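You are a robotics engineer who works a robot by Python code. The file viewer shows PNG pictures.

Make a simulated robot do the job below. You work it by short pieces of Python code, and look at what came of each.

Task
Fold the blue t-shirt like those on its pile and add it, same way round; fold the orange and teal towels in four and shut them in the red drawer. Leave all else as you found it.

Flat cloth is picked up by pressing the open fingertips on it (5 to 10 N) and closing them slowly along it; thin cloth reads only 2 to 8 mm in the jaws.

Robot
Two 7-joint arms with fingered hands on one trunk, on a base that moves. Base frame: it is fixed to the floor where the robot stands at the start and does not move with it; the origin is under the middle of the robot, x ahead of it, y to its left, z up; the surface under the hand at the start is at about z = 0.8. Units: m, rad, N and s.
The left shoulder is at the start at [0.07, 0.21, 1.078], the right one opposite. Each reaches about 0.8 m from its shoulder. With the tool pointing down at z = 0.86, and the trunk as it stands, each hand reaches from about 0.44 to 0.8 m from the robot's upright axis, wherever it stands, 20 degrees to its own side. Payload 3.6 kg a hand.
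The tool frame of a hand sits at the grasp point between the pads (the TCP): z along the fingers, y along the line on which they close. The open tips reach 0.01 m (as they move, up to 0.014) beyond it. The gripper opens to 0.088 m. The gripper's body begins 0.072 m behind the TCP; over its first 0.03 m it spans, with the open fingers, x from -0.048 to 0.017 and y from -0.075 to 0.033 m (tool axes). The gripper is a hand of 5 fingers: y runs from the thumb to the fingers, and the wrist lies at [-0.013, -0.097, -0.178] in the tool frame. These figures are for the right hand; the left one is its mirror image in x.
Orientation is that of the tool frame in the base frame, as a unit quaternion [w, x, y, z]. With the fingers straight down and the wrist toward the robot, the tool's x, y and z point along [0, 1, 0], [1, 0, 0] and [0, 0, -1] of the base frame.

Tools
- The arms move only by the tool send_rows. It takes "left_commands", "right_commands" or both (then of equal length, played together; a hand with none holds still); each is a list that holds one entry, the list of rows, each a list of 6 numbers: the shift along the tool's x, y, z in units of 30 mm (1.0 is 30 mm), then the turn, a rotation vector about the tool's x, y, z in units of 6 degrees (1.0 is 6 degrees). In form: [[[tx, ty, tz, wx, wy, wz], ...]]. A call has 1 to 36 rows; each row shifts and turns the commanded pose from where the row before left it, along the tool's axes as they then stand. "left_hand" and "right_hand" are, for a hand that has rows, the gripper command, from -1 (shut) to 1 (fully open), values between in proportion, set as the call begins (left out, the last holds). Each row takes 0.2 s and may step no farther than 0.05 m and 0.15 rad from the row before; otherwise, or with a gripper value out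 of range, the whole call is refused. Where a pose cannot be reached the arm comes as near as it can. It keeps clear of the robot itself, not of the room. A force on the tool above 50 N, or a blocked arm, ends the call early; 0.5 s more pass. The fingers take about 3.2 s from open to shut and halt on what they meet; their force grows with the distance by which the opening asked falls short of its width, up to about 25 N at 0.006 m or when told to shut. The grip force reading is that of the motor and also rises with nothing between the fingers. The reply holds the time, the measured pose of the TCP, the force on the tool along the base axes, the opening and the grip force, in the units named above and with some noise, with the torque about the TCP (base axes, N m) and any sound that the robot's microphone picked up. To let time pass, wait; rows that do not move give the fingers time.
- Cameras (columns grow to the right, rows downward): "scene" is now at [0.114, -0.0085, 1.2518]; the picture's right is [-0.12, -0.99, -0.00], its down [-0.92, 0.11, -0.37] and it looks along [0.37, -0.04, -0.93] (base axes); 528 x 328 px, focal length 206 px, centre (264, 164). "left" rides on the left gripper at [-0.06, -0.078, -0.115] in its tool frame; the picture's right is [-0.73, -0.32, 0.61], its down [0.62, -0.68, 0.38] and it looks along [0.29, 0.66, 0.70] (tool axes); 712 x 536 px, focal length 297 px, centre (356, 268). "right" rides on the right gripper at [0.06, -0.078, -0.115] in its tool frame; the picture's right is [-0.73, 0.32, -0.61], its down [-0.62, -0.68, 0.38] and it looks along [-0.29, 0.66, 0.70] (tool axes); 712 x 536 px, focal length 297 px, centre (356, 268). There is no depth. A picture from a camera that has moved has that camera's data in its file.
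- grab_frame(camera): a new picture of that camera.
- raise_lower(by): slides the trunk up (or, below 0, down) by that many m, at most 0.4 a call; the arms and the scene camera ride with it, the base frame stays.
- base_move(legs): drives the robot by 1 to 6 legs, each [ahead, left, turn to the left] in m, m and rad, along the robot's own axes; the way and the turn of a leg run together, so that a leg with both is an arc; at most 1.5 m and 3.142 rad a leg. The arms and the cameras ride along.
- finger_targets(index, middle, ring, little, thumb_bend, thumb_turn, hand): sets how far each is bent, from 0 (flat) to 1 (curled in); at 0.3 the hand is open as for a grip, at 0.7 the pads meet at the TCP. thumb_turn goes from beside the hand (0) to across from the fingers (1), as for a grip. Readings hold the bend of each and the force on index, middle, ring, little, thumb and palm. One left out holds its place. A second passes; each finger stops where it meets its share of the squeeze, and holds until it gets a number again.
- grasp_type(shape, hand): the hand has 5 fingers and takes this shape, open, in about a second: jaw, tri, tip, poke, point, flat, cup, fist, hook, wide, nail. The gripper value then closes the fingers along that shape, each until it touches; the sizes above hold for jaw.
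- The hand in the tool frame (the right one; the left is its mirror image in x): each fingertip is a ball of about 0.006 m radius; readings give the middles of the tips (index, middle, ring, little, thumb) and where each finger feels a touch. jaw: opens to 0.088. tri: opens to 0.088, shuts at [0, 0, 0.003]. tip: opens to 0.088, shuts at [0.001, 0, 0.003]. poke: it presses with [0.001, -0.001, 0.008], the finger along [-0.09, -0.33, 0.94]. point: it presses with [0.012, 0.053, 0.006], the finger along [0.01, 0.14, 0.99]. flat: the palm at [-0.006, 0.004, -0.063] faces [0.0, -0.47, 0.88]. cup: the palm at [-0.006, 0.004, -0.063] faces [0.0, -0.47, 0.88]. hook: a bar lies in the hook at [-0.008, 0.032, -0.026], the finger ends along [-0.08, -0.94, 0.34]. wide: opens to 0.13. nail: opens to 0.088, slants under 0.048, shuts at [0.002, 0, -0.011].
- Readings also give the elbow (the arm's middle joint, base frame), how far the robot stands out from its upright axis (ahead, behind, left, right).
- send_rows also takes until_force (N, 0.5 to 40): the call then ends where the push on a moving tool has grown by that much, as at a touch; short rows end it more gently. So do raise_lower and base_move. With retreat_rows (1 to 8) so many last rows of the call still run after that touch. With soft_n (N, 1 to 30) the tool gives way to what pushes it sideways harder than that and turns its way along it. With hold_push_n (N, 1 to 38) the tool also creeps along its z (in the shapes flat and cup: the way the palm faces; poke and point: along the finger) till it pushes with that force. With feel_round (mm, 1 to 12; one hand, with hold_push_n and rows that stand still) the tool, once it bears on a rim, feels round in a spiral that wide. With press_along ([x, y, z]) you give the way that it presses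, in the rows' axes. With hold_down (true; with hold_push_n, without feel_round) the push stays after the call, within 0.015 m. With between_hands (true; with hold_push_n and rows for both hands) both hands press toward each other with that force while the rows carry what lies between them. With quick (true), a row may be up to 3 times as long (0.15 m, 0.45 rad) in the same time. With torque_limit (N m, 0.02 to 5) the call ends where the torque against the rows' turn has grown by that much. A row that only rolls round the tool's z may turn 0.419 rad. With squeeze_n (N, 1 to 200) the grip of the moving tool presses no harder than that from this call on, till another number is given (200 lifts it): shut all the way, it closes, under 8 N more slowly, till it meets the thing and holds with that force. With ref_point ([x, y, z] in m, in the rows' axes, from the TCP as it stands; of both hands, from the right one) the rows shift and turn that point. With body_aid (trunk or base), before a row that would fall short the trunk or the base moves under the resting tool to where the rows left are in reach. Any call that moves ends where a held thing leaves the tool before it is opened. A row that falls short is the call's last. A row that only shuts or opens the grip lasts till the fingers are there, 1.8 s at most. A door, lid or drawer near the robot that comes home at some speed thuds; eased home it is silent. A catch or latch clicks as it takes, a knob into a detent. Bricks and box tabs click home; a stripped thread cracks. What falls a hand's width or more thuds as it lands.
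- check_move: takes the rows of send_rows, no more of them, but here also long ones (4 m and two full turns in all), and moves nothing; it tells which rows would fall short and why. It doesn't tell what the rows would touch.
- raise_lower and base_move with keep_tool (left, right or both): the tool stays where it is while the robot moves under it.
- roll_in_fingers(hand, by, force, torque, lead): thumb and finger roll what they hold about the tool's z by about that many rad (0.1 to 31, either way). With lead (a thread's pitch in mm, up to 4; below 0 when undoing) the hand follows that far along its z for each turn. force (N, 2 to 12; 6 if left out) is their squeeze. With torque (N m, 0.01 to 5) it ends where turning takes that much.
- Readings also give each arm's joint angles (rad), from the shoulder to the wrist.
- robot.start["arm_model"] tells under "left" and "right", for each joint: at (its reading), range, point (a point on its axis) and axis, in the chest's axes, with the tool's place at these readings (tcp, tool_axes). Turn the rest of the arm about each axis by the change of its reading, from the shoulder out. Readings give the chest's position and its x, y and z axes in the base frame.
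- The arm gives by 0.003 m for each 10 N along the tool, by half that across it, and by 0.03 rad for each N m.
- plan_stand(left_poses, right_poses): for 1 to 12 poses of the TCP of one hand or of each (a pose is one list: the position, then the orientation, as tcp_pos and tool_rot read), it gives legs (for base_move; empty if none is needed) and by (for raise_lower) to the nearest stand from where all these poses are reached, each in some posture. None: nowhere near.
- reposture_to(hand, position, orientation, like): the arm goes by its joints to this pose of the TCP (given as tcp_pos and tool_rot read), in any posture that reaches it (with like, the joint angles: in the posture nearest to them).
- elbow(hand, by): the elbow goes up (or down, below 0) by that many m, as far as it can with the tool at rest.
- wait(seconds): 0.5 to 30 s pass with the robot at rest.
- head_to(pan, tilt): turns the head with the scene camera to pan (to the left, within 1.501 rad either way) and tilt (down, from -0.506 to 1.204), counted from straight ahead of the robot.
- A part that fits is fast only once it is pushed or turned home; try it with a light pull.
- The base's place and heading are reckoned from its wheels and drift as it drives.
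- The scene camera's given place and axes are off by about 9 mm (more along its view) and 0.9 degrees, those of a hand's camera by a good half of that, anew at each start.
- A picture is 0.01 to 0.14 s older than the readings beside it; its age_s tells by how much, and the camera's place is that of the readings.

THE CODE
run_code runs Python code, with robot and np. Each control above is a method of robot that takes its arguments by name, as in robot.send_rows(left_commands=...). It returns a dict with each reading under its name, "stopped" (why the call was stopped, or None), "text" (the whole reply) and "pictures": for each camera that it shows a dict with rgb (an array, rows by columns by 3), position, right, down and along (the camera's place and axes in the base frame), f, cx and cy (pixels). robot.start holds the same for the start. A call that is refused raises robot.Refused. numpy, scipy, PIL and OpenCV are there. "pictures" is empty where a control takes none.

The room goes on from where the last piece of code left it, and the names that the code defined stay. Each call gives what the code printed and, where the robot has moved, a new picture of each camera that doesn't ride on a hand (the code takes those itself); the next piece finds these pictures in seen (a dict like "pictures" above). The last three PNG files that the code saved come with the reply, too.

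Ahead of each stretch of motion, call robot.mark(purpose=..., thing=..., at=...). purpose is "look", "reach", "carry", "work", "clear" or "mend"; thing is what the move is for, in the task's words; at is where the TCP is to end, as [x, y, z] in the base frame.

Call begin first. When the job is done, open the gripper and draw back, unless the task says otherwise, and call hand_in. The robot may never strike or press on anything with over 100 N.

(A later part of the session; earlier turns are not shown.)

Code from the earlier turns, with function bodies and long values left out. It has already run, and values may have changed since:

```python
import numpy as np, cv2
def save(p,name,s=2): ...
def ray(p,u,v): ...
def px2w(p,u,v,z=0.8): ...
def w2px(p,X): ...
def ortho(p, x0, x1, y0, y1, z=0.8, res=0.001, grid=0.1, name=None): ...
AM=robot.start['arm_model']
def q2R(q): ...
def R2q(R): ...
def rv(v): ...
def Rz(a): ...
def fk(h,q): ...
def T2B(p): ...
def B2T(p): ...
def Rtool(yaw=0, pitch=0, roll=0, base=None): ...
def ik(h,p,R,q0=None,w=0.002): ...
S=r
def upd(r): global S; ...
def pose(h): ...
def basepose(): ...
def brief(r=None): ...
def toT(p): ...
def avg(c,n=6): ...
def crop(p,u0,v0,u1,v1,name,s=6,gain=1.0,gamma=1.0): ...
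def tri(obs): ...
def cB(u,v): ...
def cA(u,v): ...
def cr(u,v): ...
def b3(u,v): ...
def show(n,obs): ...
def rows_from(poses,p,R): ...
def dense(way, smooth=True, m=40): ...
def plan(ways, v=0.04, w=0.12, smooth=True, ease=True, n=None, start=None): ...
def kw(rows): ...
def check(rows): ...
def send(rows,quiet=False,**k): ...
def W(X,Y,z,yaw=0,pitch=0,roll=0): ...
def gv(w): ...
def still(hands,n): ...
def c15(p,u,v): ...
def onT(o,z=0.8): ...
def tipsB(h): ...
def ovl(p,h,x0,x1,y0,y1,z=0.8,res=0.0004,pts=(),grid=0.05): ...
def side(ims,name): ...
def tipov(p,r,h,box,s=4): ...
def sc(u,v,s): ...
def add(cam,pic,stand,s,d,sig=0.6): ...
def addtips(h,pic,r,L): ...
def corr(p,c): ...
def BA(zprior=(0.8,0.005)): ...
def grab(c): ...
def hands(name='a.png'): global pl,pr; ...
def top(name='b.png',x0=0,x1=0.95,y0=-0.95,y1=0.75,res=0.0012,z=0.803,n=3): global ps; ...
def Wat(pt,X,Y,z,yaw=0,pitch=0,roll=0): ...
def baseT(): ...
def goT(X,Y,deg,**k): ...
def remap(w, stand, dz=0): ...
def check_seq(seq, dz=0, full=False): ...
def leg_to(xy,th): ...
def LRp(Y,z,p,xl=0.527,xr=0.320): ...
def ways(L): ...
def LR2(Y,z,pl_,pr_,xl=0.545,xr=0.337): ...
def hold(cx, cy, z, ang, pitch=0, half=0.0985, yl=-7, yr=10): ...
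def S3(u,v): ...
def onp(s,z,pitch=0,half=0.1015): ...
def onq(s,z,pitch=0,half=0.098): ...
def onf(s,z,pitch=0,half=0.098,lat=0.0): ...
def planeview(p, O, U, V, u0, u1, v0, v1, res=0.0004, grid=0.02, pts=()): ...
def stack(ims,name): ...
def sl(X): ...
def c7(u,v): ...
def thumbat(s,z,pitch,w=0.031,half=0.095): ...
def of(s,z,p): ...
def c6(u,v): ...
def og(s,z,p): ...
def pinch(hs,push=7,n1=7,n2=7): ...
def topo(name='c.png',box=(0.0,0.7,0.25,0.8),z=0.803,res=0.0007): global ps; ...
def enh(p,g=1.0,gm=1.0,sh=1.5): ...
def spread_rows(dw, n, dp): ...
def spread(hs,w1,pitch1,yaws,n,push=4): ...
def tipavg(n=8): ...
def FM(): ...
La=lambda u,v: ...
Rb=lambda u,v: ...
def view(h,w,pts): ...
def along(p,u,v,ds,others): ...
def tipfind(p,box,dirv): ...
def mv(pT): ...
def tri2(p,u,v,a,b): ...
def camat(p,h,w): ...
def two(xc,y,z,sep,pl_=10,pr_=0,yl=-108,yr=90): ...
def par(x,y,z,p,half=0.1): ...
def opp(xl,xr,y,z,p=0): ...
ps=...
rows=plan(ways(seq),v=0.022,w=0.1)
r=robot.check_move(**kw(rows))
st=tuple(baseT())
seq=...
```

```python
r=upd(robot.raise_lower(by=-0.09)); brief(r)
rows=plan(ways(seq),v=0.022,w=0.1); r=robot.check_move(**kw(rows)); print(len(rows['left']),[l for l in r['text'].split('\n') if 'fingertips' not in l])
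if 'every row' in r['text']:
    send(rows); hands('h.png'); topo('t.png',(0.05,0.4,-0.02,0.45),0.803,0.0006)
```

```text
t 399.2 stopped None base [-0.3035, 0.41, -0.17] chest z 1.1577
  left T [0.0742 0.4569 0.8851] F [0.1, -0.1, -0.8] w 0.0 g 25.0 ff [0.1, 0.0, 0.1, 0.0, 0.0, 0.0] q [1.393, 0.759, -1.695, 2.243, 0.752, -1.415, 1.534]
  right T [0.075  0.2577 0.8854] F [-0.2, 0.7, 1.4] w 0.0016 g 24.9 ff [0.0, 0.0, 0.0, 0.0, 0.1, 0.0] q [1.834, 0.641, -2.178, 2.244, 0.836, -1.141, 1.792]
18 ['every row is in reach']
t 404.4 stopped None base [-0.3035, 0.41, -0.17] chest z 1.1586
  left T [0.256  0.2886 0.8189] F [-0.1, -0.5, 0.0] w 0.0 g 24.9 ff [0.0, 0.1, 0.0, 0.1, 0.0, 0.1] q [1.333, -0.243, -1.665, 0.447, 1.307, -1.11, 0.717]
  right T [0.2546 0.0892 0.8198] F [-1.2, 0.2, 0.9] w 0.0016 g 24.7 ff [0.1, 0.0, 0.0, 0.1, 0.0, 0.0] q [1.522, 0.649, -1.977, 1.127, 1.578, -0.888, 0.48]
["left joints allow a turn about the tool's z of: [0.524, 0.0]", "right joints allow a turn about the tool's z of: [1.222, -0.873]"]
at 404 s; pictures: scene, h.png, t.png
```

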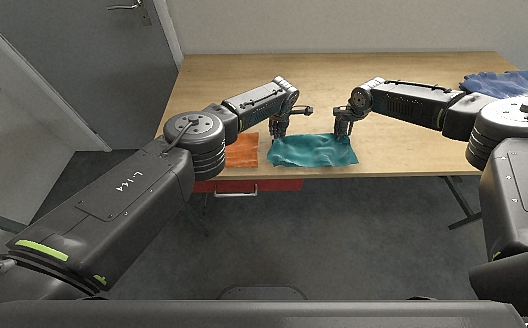

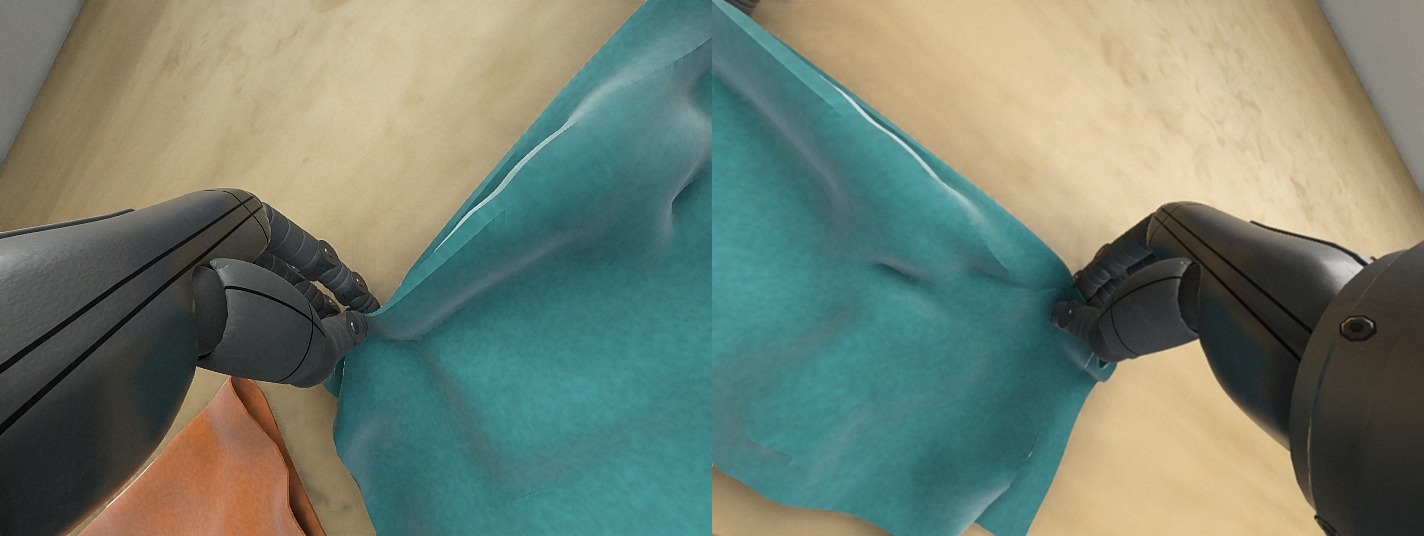

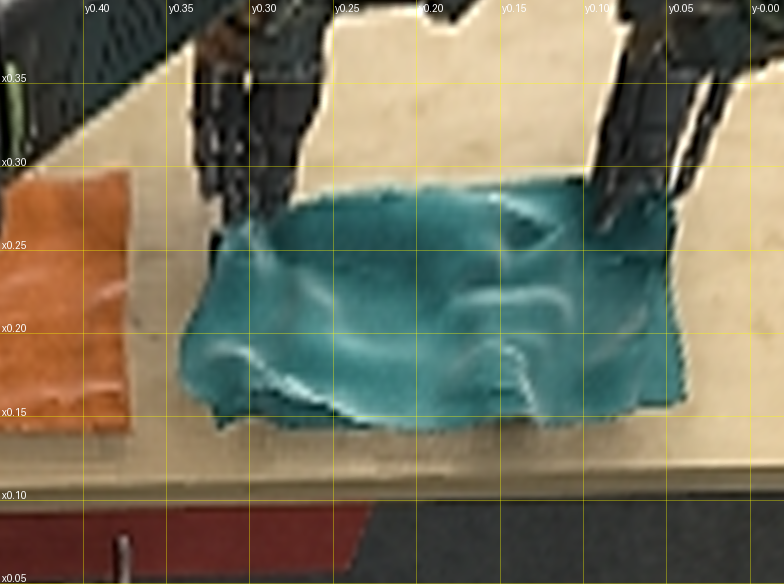

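```python
robot.mark(purpose='clear',thing='teal towel',at=[float(x) for x in W(0.24,0.29,0.89)[0]])
rows=plan(ways([par(0.258,0.189,0.823,-20,0.1)]),n=6,ease=False)
send(rows,left_hand=gv(0.04),right_hand=gv(0.04))
hands('h.png')
```

```text
t 406.4 stopped None base [-0.3035, 0.41, -0.17] chest z 1.1586
  left T [0.2588 0.289  0.8232] F [0.2, 0.4, -1.0] w 0.0406 g 0.1 ff [0.1, 0.1, 0.0, 0.0, 0.1, 0.0] q [1.339, -0.279, -1.656, 0.375, 1.314, -1.119, 0.675]
  right T [0.2585 0.0886 0.8225] F [-1.3, 0.5, 0.0] w 0.0398 g 0.0 ff [0.1, 0.0, 0.0, 0.0, 0.0, 0.0] q [1.52, 0.639, -1.969, 1.103, 1.588, -0.897, 0.461]
["left joints allow a turn about the tool's z of: [0.524, 0.0]", "right joints allow a turn about the tool's z of: [1.222, -0.873]"]
at 406 s; pictures: scene, h.png
```

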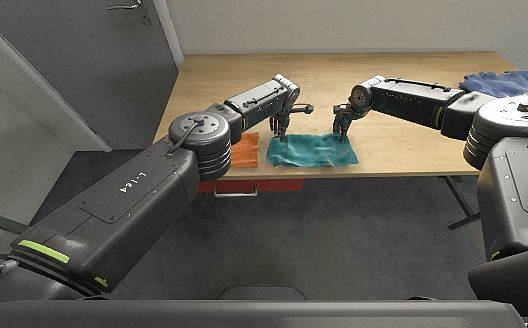

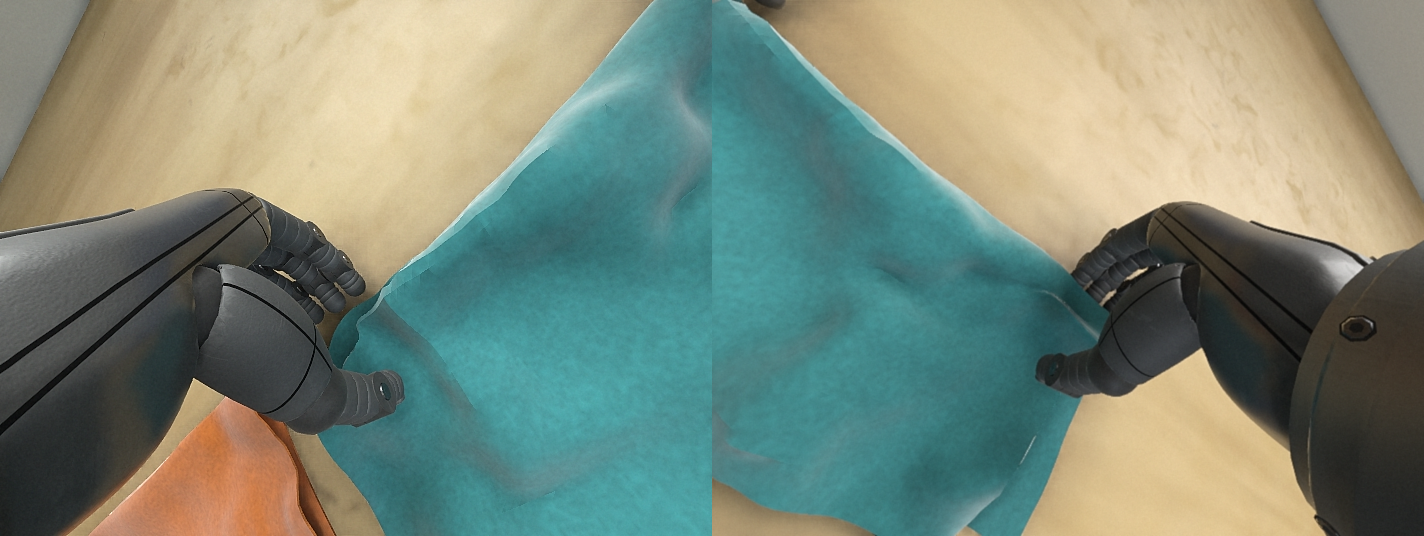

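```python
st=tuple(baseT())
for p in [30,40,50]:
  for yw in [0]:
    L=[W(0.258,0.29,0.875,-3,-14),W(0.15,0.40,0.90,0,8),W(0.04,0.45,0.83,0,p-8),W(0.045,0.45,0.757,0,p)]+[W(x,0.45,0.719,0,p) for x in (0.083,0.03,-0.02,-0.07,-0.12,-0.17,-0.2)]
    print(p,end=' '); check_seq([(st,{'left':l}) for l in L])
```

```text
30 ['left hand would fall short: row 3, 4, 5, 6, 7, 8, 9, 10, 11 (row 3: joint 3, 6 at its end (1 is at the shoulder); short by 0.046 m and 0.087 rad; another posture of the arm reaches the last pose; with body_aid the robot looks for a place from which the rows are in reach)']
40 ['left hand would fall short: row 3, 4, 5, 6, 7, 8, 9, 10, 11 (row 3: joint 3, 6 at its end (1 is at the shoulder); short by 0.068 m and 0.209 rad; no clear posture reaches the last pose from here; it does with the base -0.071 m ahead and 0.071 to the left; it does with the tool turned by [0.035, 0.262, 0.0] rad about the base axes; with body_aid the robot looks for a place from which the rows are in reach)']
50 ['left hand would fall short: row 3, 4, 5, 6, 7, 8, 9, 10, 11 (row 3: joint 3, 6 at its end (1 is at the shoulder); short by 0.081 m and 0.349 rad; no clear posture reaches the last pose from here; it does with the base -0.071 m ahead and 0.071 to the left; it does with the tool turned by [-0.175, 0.035, -0.192] rad about the base axes; with body_aid the robot looks for a place from which the rows are in reach)']
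at 406 s; pictures: scene
```

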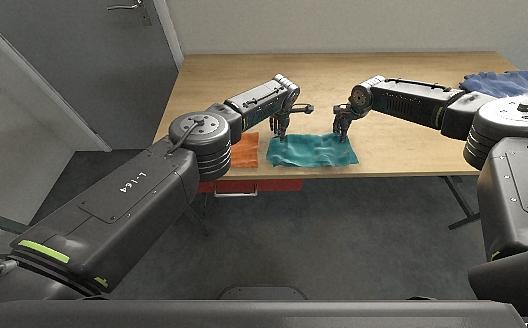

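```python
print(np.round(AM['left']['range'],2))
def toChest(w):
    C=np.array(S['chest axes']).T if 'chest axes' in S else None
    return C.T@(w[0]-np.array(S['chest position'])), C.T@w[1]
pp,RR=toChest(pose('left')); f=fk('left',np.array(S['left_joint angles'])); print(pp,f[0])
rng=np.random.default_rng(0)
lo=np.array(AM['left']['range'])[:,0]; hi=np.array(AM['left']['range'])[:,1]
for x,p in [(0.083,35),(-0.05,35),(-0.17,35),(-0.17,15)]:
    sols=[]
    for i in range(40):
        q,e=ik('left',*toChest(W(x,0.45,0.719,0,p)),q0=rng.uniform(lo,hi),w=0.0005)
        if e<0.002: sols.append(q)
    sols=sorted(sols,key=lambda q:q[2]); print(x,p,len(sols))
    for q in sols[::max(1,len(sols)//5)]: print('   ',np.round(q,2))
```

```text
[[-1.15  2.97]
 [-0.4   2.57]
 [-2.57  2.57]
 [ 0.03  2.51]
 [-2.86  2.86]
 [-1.41  1.41]
 [-3.    3.  ]]
[ 0.61929522 -0.06907676 -0.3329845 ] [ 0.61750378 -0.06855318 -0.33069547]
0.083 35 19
    [ 0.65  0.61 -1.75  1.82 -0.72 -1.38  1.92]
    [ 0.47  0.62 -1.53  1.82 -0.8  -1.28  1.81]
    [ 0.12  0.54 -1.08  1.82  2.2   1.04 -1.55]
    [-0.23  0.23 -0.57  1.82 -1.07 -0.64  1.25]
    [-0.29  0.13 -0.46  1.82 -1.07 -0.53  1.15]
    [-0.4  -0.19 -0.18  1.82  2.37  0.23 -2.59]
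    [-0.42 -0.37 -0.04  1.82  0.02 -0.15 -0.39]
-0.05 35 29
    [ 0.07  0.67 -1.45  2.01 -1.14 -1.38  1.75]
    [ 0.07  0.67 -1.45  2.01  2.    1.38 -1.39]
    [-0.15  0.63 -1.19  2.01  1.91  1.21 -1.47]
    [-0.54  0.38 -0.71  2.01 -1.42 -0.78  1.55]
    [-0.84 -0.26 -0.18  2.01 -2.83 -0.07  2.52]
    [-0.85 -0.34 -0.13  2.01 -0.76  0.09  0.4 ]
-0.17 35 22
    [-0.35  0.66 -1.36  2.01 -1.52 -1.38  1.79]
    [-0.39  0.66 -1.31  2.01  1.6   1.35 -1.35]
    [-0.78  0.47 -0.84  2.01  1.36  0.96 -1.31]
    [-1.11 -0.01 -0.35  2.01  0.55  0.45 -0.77]
    [-1.12 -0.04 -0.32  2.01  0.47  0.43 -0.7 ]
    [ 2.58  2.54  2.03  2.01  1.52  1.2  -1.35]
-0.17 15 23
    [-0.29  0.71 -1.33  2.24 -1.04 -1.38  1.52]
    [-0.29  0.71 -1.32  2.25  2.11  1.38 -1.62]
    [-0.49  0.65 -1.11  2.24 -1.09 -1.23  1.43]
    [-1.12 -0.05 -0.37  2.24 -1.03 -0.36  0.79]
    [ 2.85  2.43  1.82  2.25 -1.04 -1.38  1.52]
    [ 2.55  2.53  2.14  2.25  2.03  1.15 -1.76]
at 406 s; pictures: none, as the robot has not moved
```

```python
def tryp(L,h='left',v=0.04):
    rows=plan({h:L},v=v,w=0.13); 
    r=robot.check_move(**kw({h:rows[h][:36]})); t=[l for l in r['text'].split('\n') if 'fingertips' not in l]; print(len(rows[h]),[x[:170] for x in t]); return rows
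pull=lambda p,y=0.46:[W(x,y,0.719,0,p) for x in (0.083,0.0,-0.1,-0.18)]
tryp([W(0.258,0.29,0.875,-3,-14),W(0.15,0.42,0.885,0,-10),W(0.04,0.49,0.83,0,0),W(0.035,0.47,0.765,0,22)]+pull(30))
tryp([W(0.258,0.29,0.875,-3,-14),W(0.17,0.45,0.885,0,5),W(0.05,0.52,0.83,0,20),W(0.035,0.48,0.765,0,30)]+pull(30,0.48))
tryp([W(0.258,0.29,0.875,-3,-14),W(0.17,0.45,0.885,-15,5),W(0.05,0.50,0.83,-25,15),W(0.035,0.47,0.765,-10,28)]+pull(30))
tryp([W(0.258,0.29,0.875,-3,-14),W(0.17,0.45,0.885,10,5),W(0.05,0.50,0.83,15,15),W(0.035,0.47,0.765,10,28)]+pull(30))
tryp([W(0.258,0.29,0.875,-3,-14),W(0.2,0.42,0.89,0,25),W(0.07,0.47,0.85,0,30),W(0.035,0.47,0.765,0,30)]+pull(30))
tryp([W(0.258,0.29,0.875,-3,-14),W(0.17,0.42,0.885,0,-5,15),W(0.04,0.49,0.83,0,10,20),W(0.035,0.47,0.765,0,26,10)]+pull(30))
tryp([W(0.258,0.29,0.875,-3,-14),W(0.17,0.42,0.885,0,-5,-15),W(0.04,0.49,0.83,0,10,-20),W(0.035,0.47,0.765,0,26,-10)]+pull(30));
```

```text
22 ['left hand would fall short: row 12, 13, 14, 15, 16, 17, 18, 19, 20, 21, 22 (row 12: joint 6 at its end (1 is at the shoulder); short by 0.018 m and 0.087 rad; another pos']
22 ['every row is in reach']
22 ['every row is in reach']
22 ['left hand would fall short: row 11, 12, 13, 16, 17, 18, 19, 20, 21, 22 (row 11: joint 3, 6 at its end (1 is at the shoulder); short by 0.038 m and 0.087 rad; another post']
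22 ['every row is in reach']
22 ['left hand would fall short: row 10, 11, 12, 13, 16, 17, 18, 19, 20, 21, 22 (row 10: joint 3, 6 at its end (1 is at the shoulder); short by 0.007 m and 0.017 rad; another ']
22 ['every row is in reach']
at 406 s; pictures: scene
```

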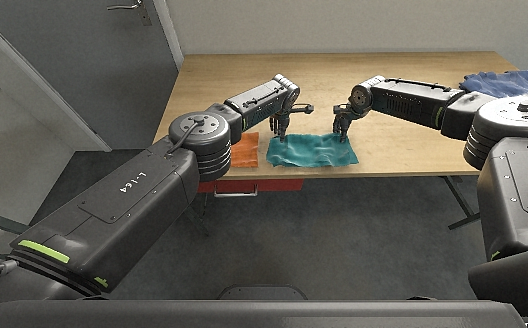

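```python
w={'left':[W(0.260,0.29,0.875,-3,-14),W(0.2,0.42,0.89,0,25),W(0.07,0.47,0.85,0,31),W(0.035,0.46,0.77,0,32)],
   'right':[W(0.260,0.089,0.875,3,-14),W(0.26,0.10,0.90,25,-5),W(0.26,0.13,0.91,58,0),W(0.26,0.16,0.91,88,0)]}
rows=plan(w,v=0.04,w=0.13); r=robot.check_move(**kw(rows)); print(len(rows['left']),[l for l in r['text'].split('\n') if 'fingertips' not in l])
robot.mark(purpose='reach',thing='red drawer',at=[float(x) for x in W(0.083,0.45,0.719)[0]])
if 'every row' in r['text']:
    send(rows,left_hand=gv(0.04),right_hand=gv(0.056)); hands('h.png'); topo('t.png',(0.0,0.4,-0.02,0.72),0.803,0.0006)
```

```text
17 ['every row is in reach']
t 411.9 stopped None base [-0.3035, 0.41, -0.17] chest z 1.1579
  left T [0.0321 0.4603 0.7709] F [0.6, 0.5, -2.1] w 0.0406 g 0.1 ff [0.1, 0.0, 0.0, 0.0, 0.0, 0.0] q [-0.03, 0.625, -0.998, 2.149, -0.859, -1.145, 1.379]
  right T [0.2609 0.1601 0.9104] F [-1.0, -0.1, 0.5] w 0.055 g 0.0 ff [0.0, 0.0, 0.0, 0.1, 0.0, 0.1] q [1.443, 0.55, -1.557, 0.817, 2.169, -1.297, -1.384]
["left joints allow a turn about the tool's z of: [4.538, -1.047]", "right joints allow a turn about the tool's z of: [2.967, -0.175]"]
at 412 s; pictures: scene, h.png, t.png
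```

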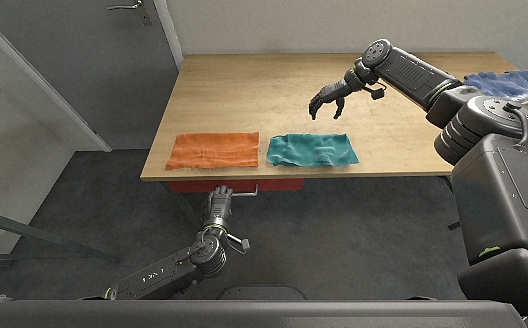

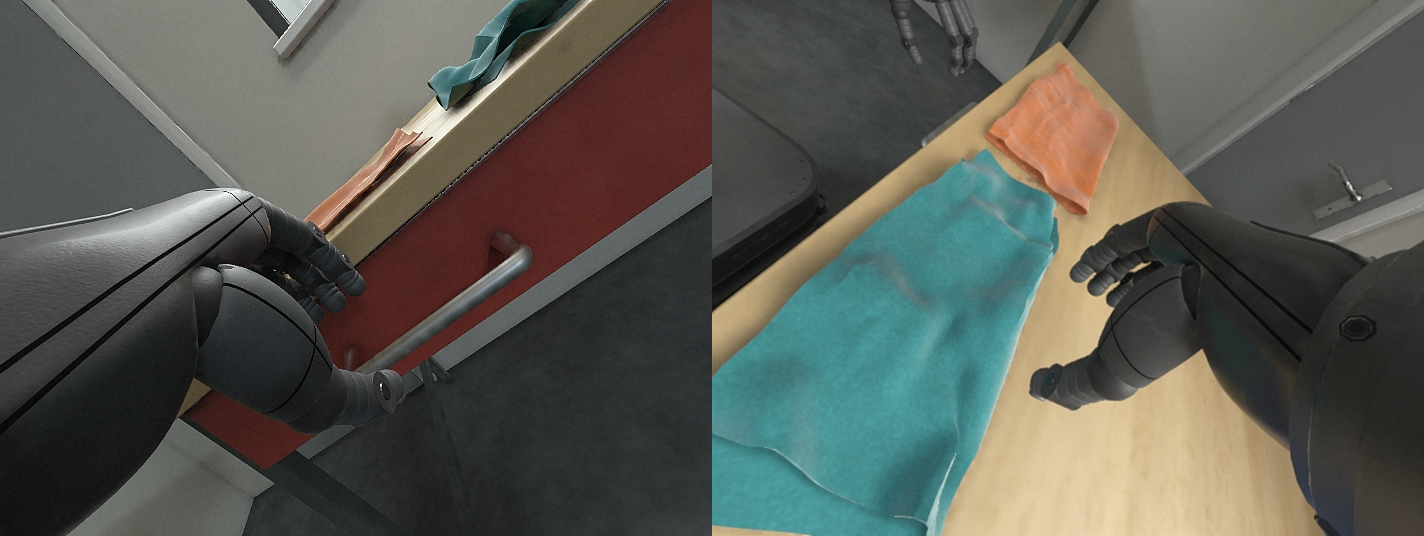

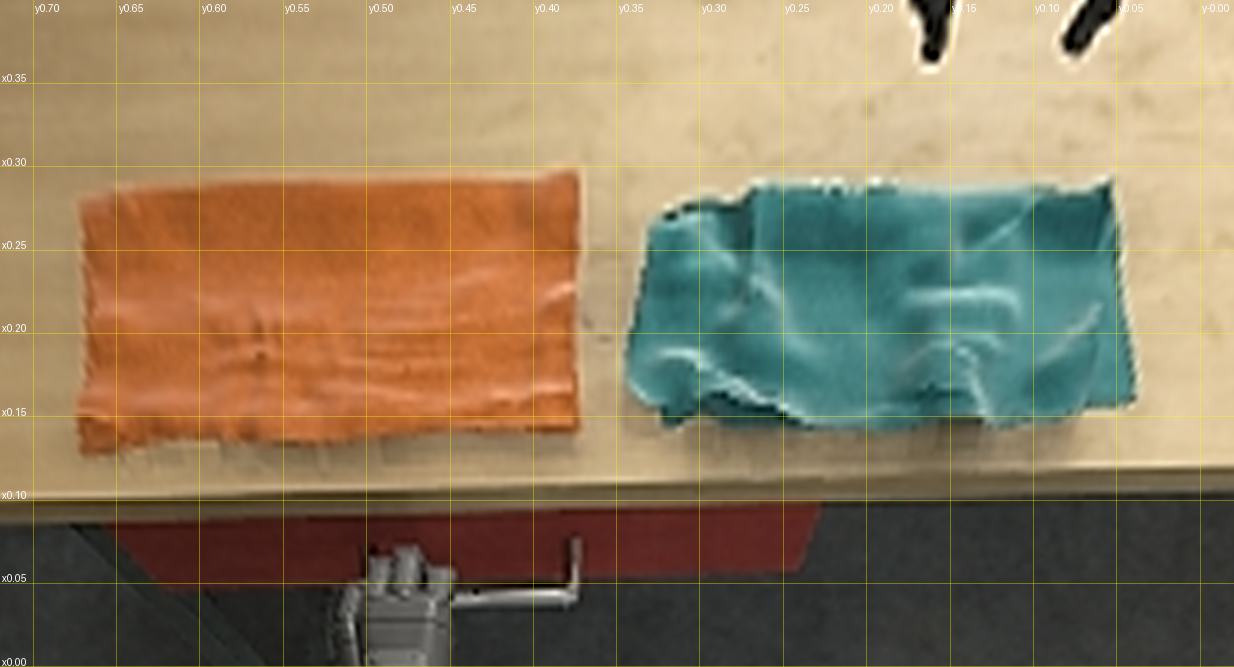

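```python
pl=avg('left',4)
def sT(X,Y,z=0.803): return tuple(np.array(w2px(toT(ps),np.array([X,Y,z]))[:2],float))
hc=show('handle R',[(pl,523,257),(ps,*sT(0.042,0.376))])
hp=show('post R',[(pl,497,238),(ps,*sT(0.076,0.374))])
print(onT((pl,372,367),hc[2]),onT((pl,352,354),hc[2]),onT((pl,450,313),hc[2]))
dl=show('front bottom left',[(pl,262,469),(ps,*sT(0.044,0.62))])
print(onT((ps,*sT(0.057,0.241)),dl[2]))
print('table edge',onT((ps,*sT(0.103,0.7,0.803)),0.8),onT((ps,*sT(0.117,0.1,0.803)),0.8))
side([planeview(pl,(hp[0],0,0),(0,-1,0),(0,0,1),-0.72,-0.25,0.62,0.84,res=0.0005,grid=0.02)],'o.png')
```

```text
handle R [0.083 0.381 0.722] [0.001, 0.001]
post R [0.123 0.379 0.721] [0.0021, 0.0021]
[0.0799 0.4984 0.7216] [0.1111 0.5197 0.7216] [0.0796 0.434  0.7216]
front bottom left [0.107 0.679 0.681] [0.0006, 0.0006]
[0.122  0.2165 0.6808]
table edge [0.1048 0.7019 0.8   ] [0.1189 0.0986 0.8   ]
at 412 s; pictures: o.png
```

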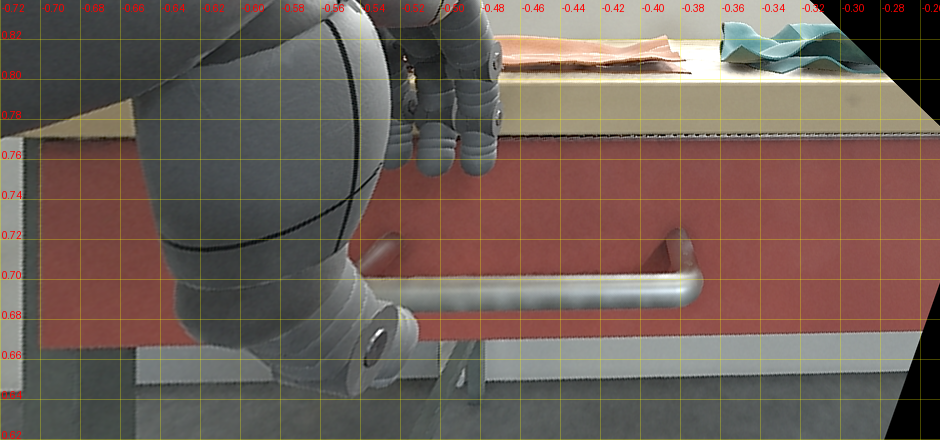

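```python
w={'left':[W(0.058,0.444,0.75,1.3,35),W(0.082,0.442,0.716,1.3,35)]}
rows=plan(w,v=0.018,w=0.1); r=robot.check_move(**kw(rows)); print(len(rows['left']),[l for l in r['text'].split('\n') if 'fingertips' not in l])
if 'every row' in r['text']:
    send(rows,left_hand=gv(0.033))
    pl=avg('left',3); crop(enh(pl,sh=0.8),220,150,560,450,'a.png',s=3,gain=1.5,gamma=0.8)
```

```text
6 ['every row is in reach']
t 413.5 stopped None base [-0.3035, 0.41, -0.17] chest z 1.1586
  left T [0.0823 0.4425 0.7161] F [0.0, 0.8, -1.9] w 0.0324 g 0.0 ff [0.0, 0.0, 0.0, 0.0, 0.1, 0.0] q [0.068, 0.475, -1.018, 1.796, -0.993, -1.019, 1.552]
  right T [0.2611 0.1599 0.9101] F [-0.9, -0.1, 0.7] w 0.055 g 0.1 ff [0.1, 0.0, 0.0, 0.1, 0.1, 0.0] q [1.442, 0.55, -1.557, 0.817, 2.169, -1.295, -1.386]
["left joints allow a turn about the tool's z of: [2.269, -1.222]"]
at 414 s; pictures: scene, a.png
```

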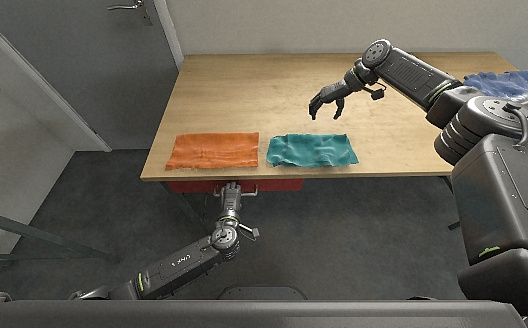

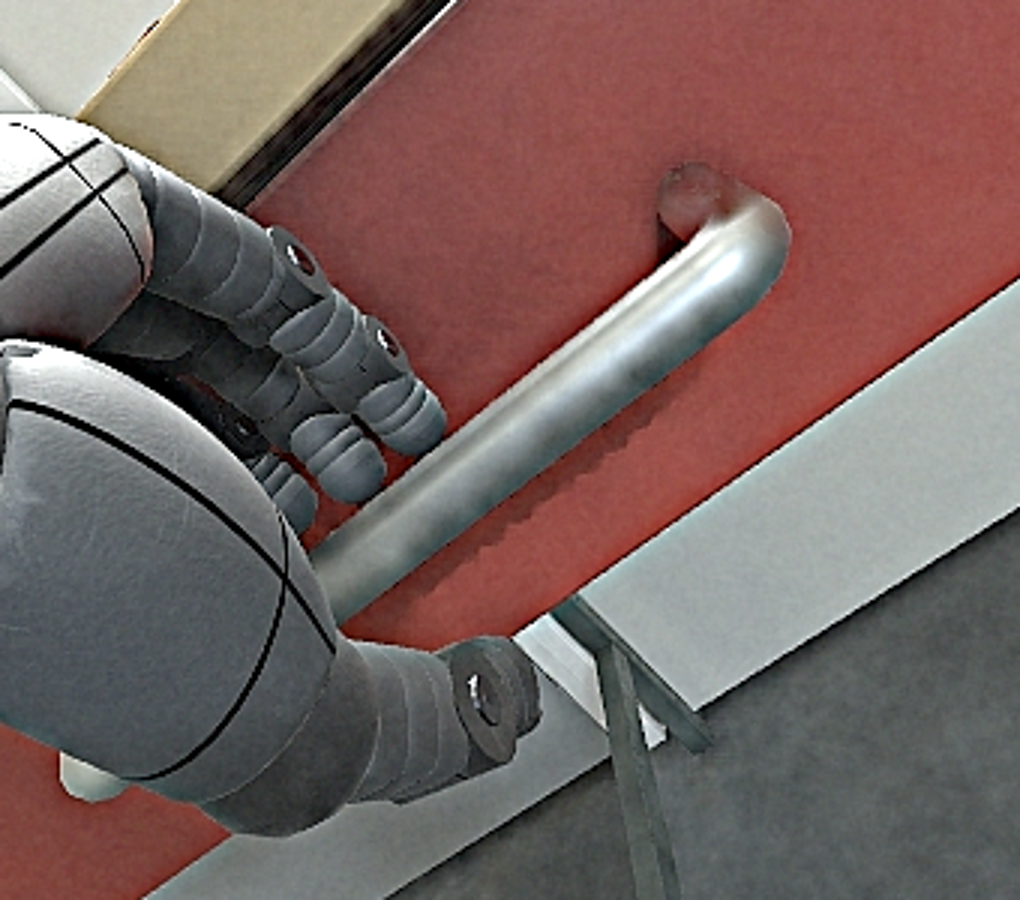

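```python
robot.mark(purpose='work',thing='red drawer',at=[float(x) for x in W(-0.16,0.437,0.716)[0]])
send(still(['left'],1),left_hand=-1)
a=np.radians(1.35); p=B2T(pose('left')[0])
def slide(d,v=0.02):
    p0,R=pose('left'); return plan({'left':[(p0+T2B([d*np.cos(a),d*np.sin(a),0]),R)]},v=v)
rows=slide(-0.18); r=robot.check_move(**kw(rows)); print(len(rows['left']),[l for l in r['text'].split('\n') if 'fingertips' not in l])
if 'every row' in r['text'] and S['left_gripper_width']>0.004:
    send(rows,soft_n=8); hands('h.png')
```

```text
t 415.6 stopped None base [-0.3035, 0.41, -0.17] chest z 1.1585
  left T [0.084  0.4425 0.7133] F [5.7, -0.6, -1.5] w 0.002 g 24.4 ff [11.9, 5.2, 2.6, 6.8, 22.5, 0.0] q [0.072, 0.473, -1.019, 1.787, -0.993, -1.016, 1.55]
  right T [0.2619 0.1598 0.9097] F [-0.9, -0.5, 0.7] w 0.055 g 0.0 ff [0.0, 0.1, 0.0, 0.0, 0.1, 0.0] q [1.443, 0.553, -1.557, 0.824, 2.168, -1.293, -1.382]
["left joints allow a turn about the tool's z of: [2.269, -1.222]"]
11 ['every row is in reach']
at 416 s; pictures: scene
```

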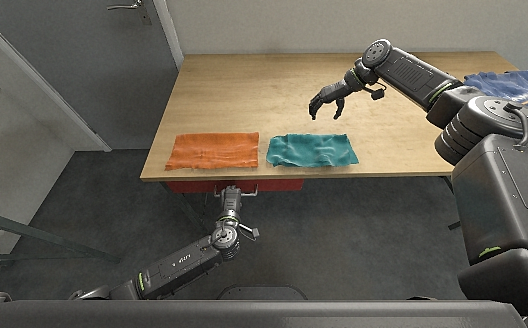

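```python
send(rows,soft_n=8); hands('h.png'); ps=avg('scene',4); crop(enh(ps,sh=0.8),110,150,350,300,'a.png',s=5,gain=1.5,gamma=0.8)
```

```text
t 418.3 stopped None base [-0.3035, 0.41, -0.17] chest z 1.1586
  left T [-0.0908  0.4378  0.7125] F [17.7, -4.1, -2.1] w 0.0012 g 24.8 ff [14.7, 6.6, 3.8, 6.7, 20.2, 0.0] q [-0.311, 0.562, -1.152, 1.983, -1.395, -1.208, 1.682]
  right T [0.2625 0.1593 0.9093] F [-0.7, 0.2, 1.0] w 0.055 g 0.0 ff [0.0, 0.0, 0.0, 0.0, 0.0, 0.0] q [1.443, 0.553, -1.555, 0.824, 2.168, -1.295, -1.384]
["left joints allow a turn about the tool's z of: [4.189, -1.047]"]
at 418 s; pictures: scene, h.png, a.png
```

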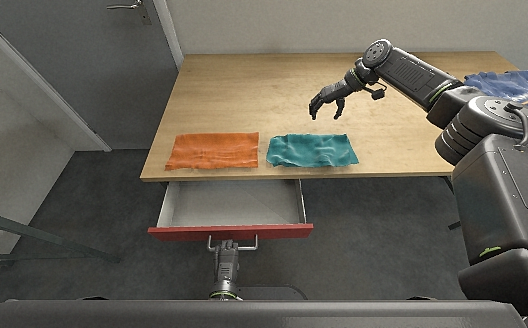

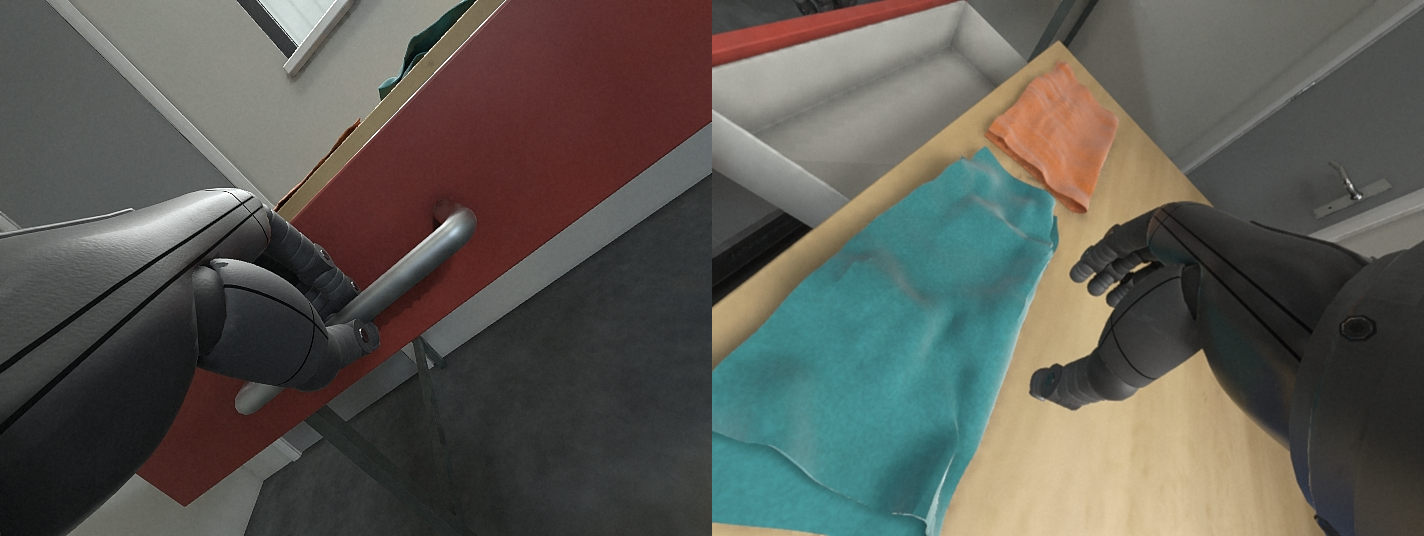

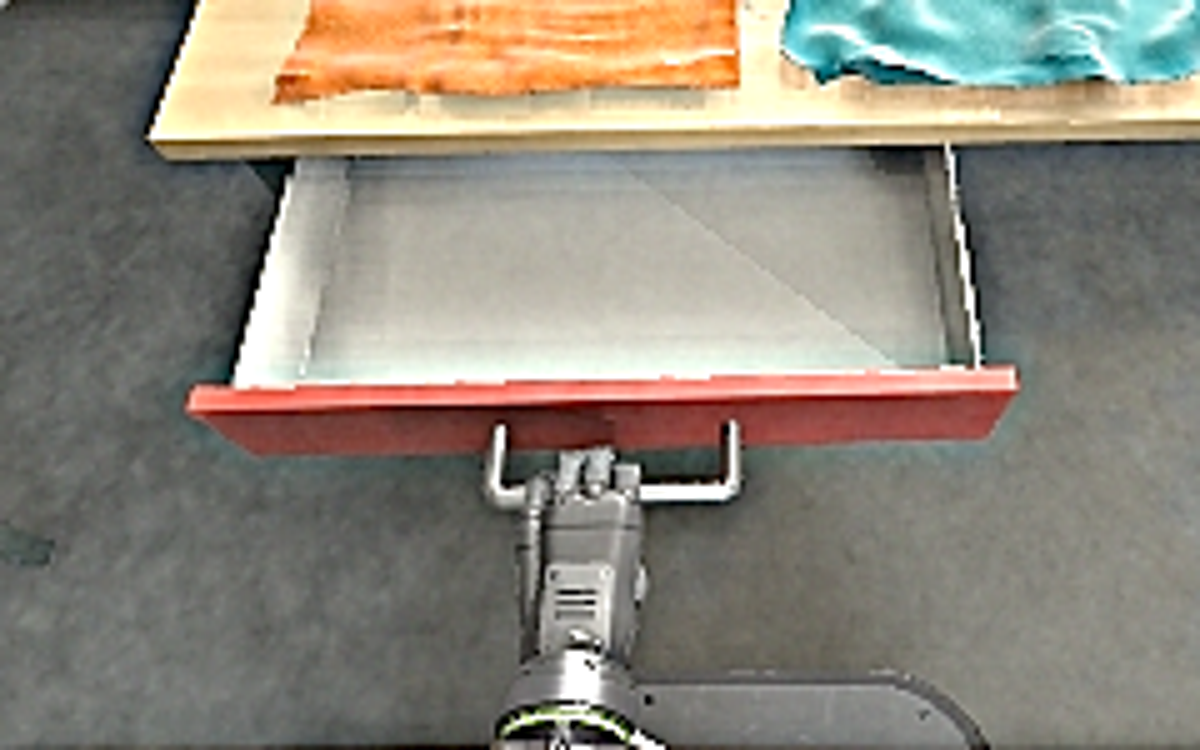

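```python
rows=slide(-0.08,v=0.012); r=robot.check_move(**kw(rows)); print(len(rows['left']),[l for l in r['text'].split('\n') if 'fingertips' not in l])
if 'every row' in r['text']:
    send(rows,until_force=10); hands('h.png'); ps=avg('scene',4); crop(enh(ps,sh=0.8),110,150,350,300,'a.png',s=5,gain=1.5,gamma=0.8)
```

```text
8 ['every row is in reach']
t 422.0 stopped None base [-0.3035, 0.41, -0.17] chest z 1.1586
  left T [-0.1701  0.4356  0.7125] F [16.7, -3.4, -1.4] w 0.0012 g 24.6 ff [14.8, 6.8, 4.0, 6.8, 20.6, 0.0] q [-0.592, 0.524, -1.075, 1.957, -1.674, -1.176, 1.785]
  right T [0.2624 0.1592 0.9093] F [-0.4, 0.5, 1.2] w 0.055 g 0.0 ff [0.1, 0.0, 0.0, 0.0, 0.0, 0.1] q [1.442, 0.552, -1.555, 0.82, 2.168, -1.295, -1.384]
["left joints allow a turn about the tool's z of: [4.014, -0.175]"]
at 422 s; pictures: scene, h.png, a.png
```

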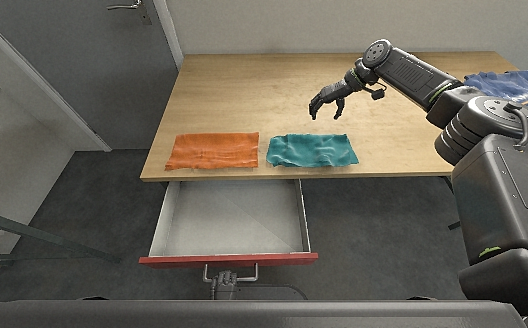

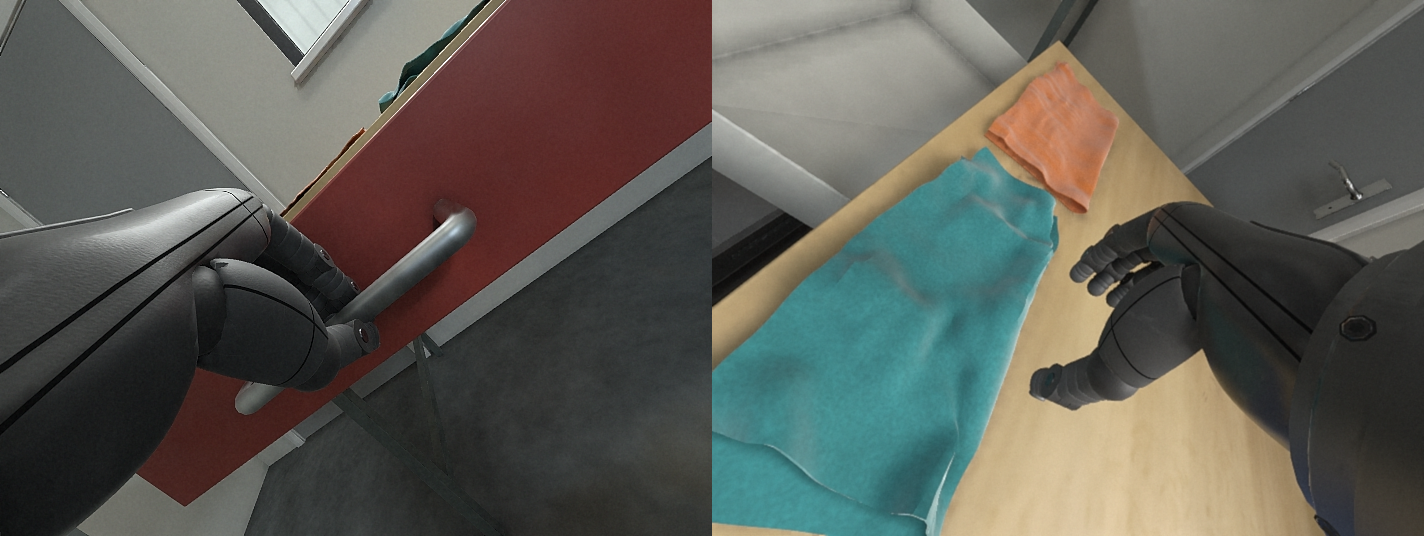

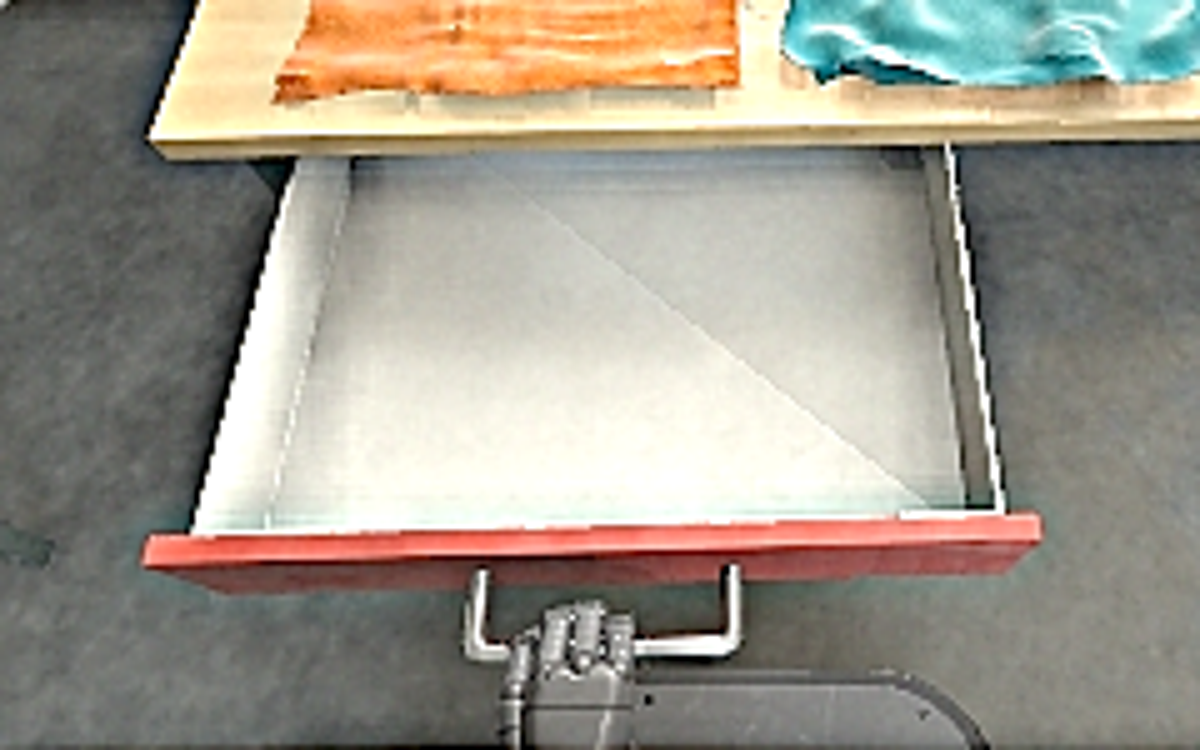

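```python
pr=avg('right',4)
Sa=lambda u,v:(ps,110+u/5-.5,150+v/5-.5)
for z in [0.74,0.75,0.76,0.77]:
    print(z,'R wall scene',onT(Sa(948,150),z)[:2],onT(Sa(1002,512),z)[:2],'right cam',onT((pr,0,109),z)[:2],onT((pr,138,198),z)[:2])
    print('     L wall scene',onT(Sa(296,160),z)[:2],onT(Sa(192,532),z)[:2],'right cam',onT((pr,256,0),z)[:2],onT((pr,318,62),z)[:2])
for z in [0.67,0.68,0.69,0.70]:
    print(z,'L floor scene',onT(Sa(352,162),z)[:2],onT(Sa(270,520),z)[:2],'right cam',onT((pr,200,10),z)[:2],onT((pr,285,85),z)[:2],'front',onT((pr,0,62),z)[:2],'R floor',onT(Sa(925,160),z)[:2],onT(Sa(965,505),z)[:2])
print('front top',onT(Sa(150,537),0.772),onT(Sa(1036,514),0.772))
crop(enh(pr,sh=0.8),0,0,400,300,'b.png',s=3,gain=1.2,gamma=0.9)
```

```text
0.74 R wall scene [0.1312 0.2292] [-0.105  0.221] right cam [-0.0172  0.242 ] [0.094 0.246]
     L wall scene [0.1209 0.6794] [-0.1173  0.6731] right cam [-0.0573  0.7147] [0.083  0.7192]
0.75 R wall scene [0.1253 0.2312] [-0.1071  0.2231] right cam [-0.0097  0.2363] [0.0977 0.2402]
     L wall scene [0.1152 0.674 ] [-0.1192  0.6679] right cam [-0.0484  0.6926] [0.087  0.6969]
0.76 R wall scene [0.1194 0.2332] [-0.1092  0.2252] right cam [-0.0021  0.2306] [0.1013 0.2344]
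     L wall scene [0.1094 0.6687] [-0.1211  0.6627] right cam [-0.0395  0.6704] [0.091  0.6746]
0.77 R wall scene [0.1135 0.2351] [-0.1113  0.2273] right cam [0.0054 0.2249] [0.105  0.2285]
     L wall scene [0.1036 0.6634] [-0.123   0.6574] right cam [-0.0305  0.6482] [0.0951 0.6523]
0.67 L floor scene [0.1597 0.6733] [-0.0969  0.6634] right cam [-0.1239  0.6766] [0.0561 0.6918] front [-0.1142  0.3278] R floor [0.1638 0.2339] [-0.0862  0.229 ]
0.68 L floor scene [0.154  0.6686] [-0.0989  0.6588] right cam [-0.1148  0.6598] [0.0601 0.6746] front [-0.1055  0.3208] R floor [0.158  0.2356] [-0.0884  0.2308]
0.69 L floor scene [0.1482 0.6639] [-0.1009  0.6543] right cam [-0.1058  0.6431] [0.0641 0.6574] front [-0.0967  0.3139] R floor [0.1522 0.2373] [-0.0905  0.2325]
0.7 L floor scene [0.1425 0.6592] [-0.1029  0.6497] right cam [-0.0967  0.6264] [0.0681 0.6403] front [-0.0879  0.3069] R floor [0.1464 0.239 ] [-0.0927  0.2343]
front top [-0.1259  0.6777  0.772 ] [-0.1126  0.2097  0.772 ]
at 422 s; pictures: b.png
```

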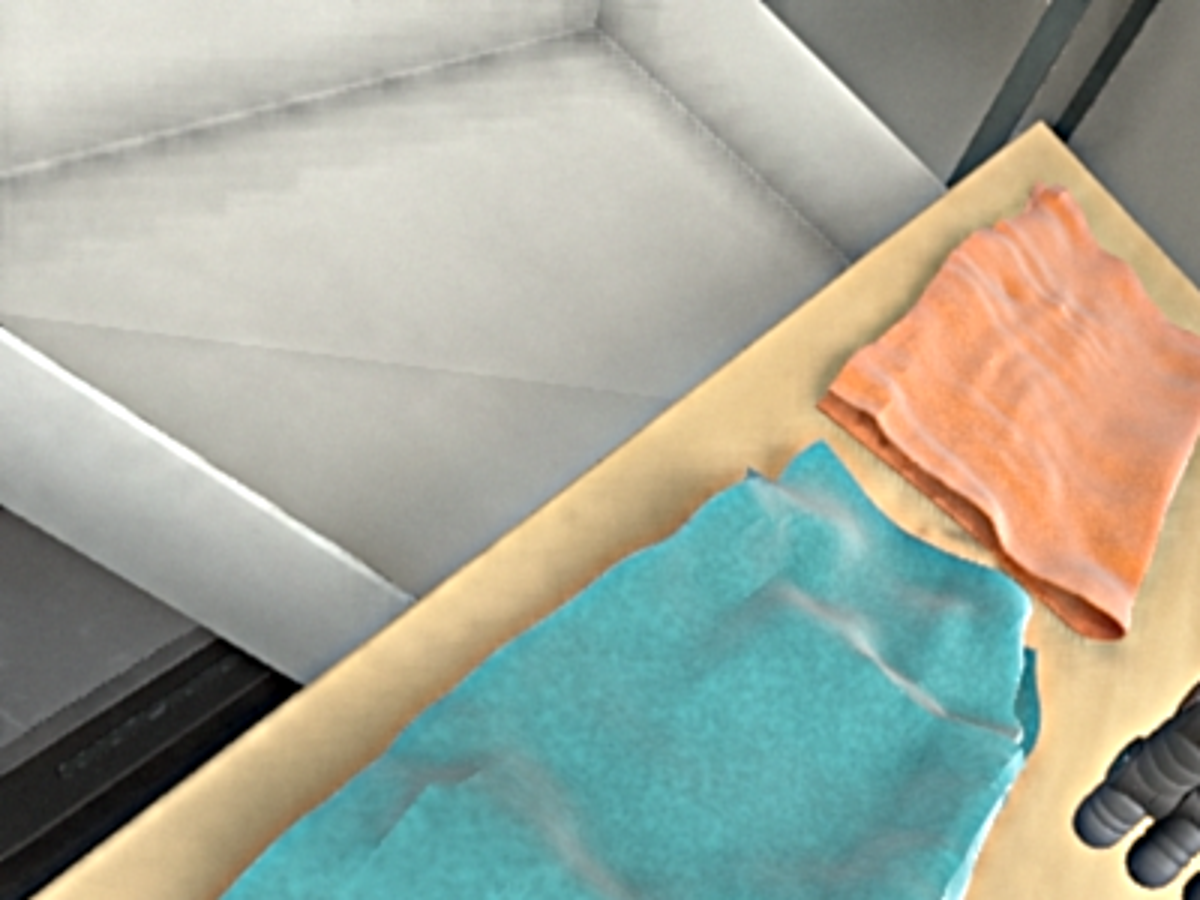

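```python
L=[W(-0.182,0.436,0.755,1.3,33),W(-0.16,0.44,0.83,-10,22),W(-0.04,0.40,0.89,-45,8),W(0.10,0.27,0.89,-80,2),W(0.17,0.195,0.865,-90,0.7)]
Rr=[W(0.262,0.162,0.91,88,0),W(0.262,0.165,0.908,88,0),W(0.261,0.172,0.90,89,0),W(0.26,0.182,0.885,90,0.3),W(0.259,0.19,0.865,90,0.7)]
rows=plan({'left':L,'right':Rr},v=0.04,w=0.13); r=robot.check_move(**kw(rows)); print(len(rows['left']),[l for l in r['text'].split('\n') if 'fingertips' not in l])
st=tuple(baseT())
tealseq=[{'left':l,'right':r_} for l,r_ in zip(L,Rr)]+[opp(0.17,0.259,0.19,0.81),opp(0.165,0.254,0.19,0.96),opp(0.05,0.139,0.18,0.96),opp(-0.043,0.046,0.17,0.93),opp(-0.043,0.046,0.18,0.83),opp(-0.043,0.046,0.25,0.79,5),opp(-0.043,0.046,0.33,0.72,10),opp(-0.043,0.046,0.385,0.70,12)]
check_seq([(st,d) for d in tealseq])
```

```text
18 ['left hand would fall short: row 4, 5, 6, 7, 8, 9, 10, 11, 12, 13, 14, 15, 16, 17 (row 4: joint 4 at its end (1 is at the shoulder); short by 0.017 m and 0.052 rad; another posture of the arm reaches the last pose; with body_aid the robot looks for a place from which the rows are in reach)']
['left hand would fall short: row 2, 3, 4, 5 (row 2: joint 4 at its end (1 is at the shoulder); short by 0.016 m and 0.052 rad; another posture of the arm reaches the last pose; with body_aid the robot looks for a place from which the rows are in reach)']
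at 422 s; pictures: scene
```

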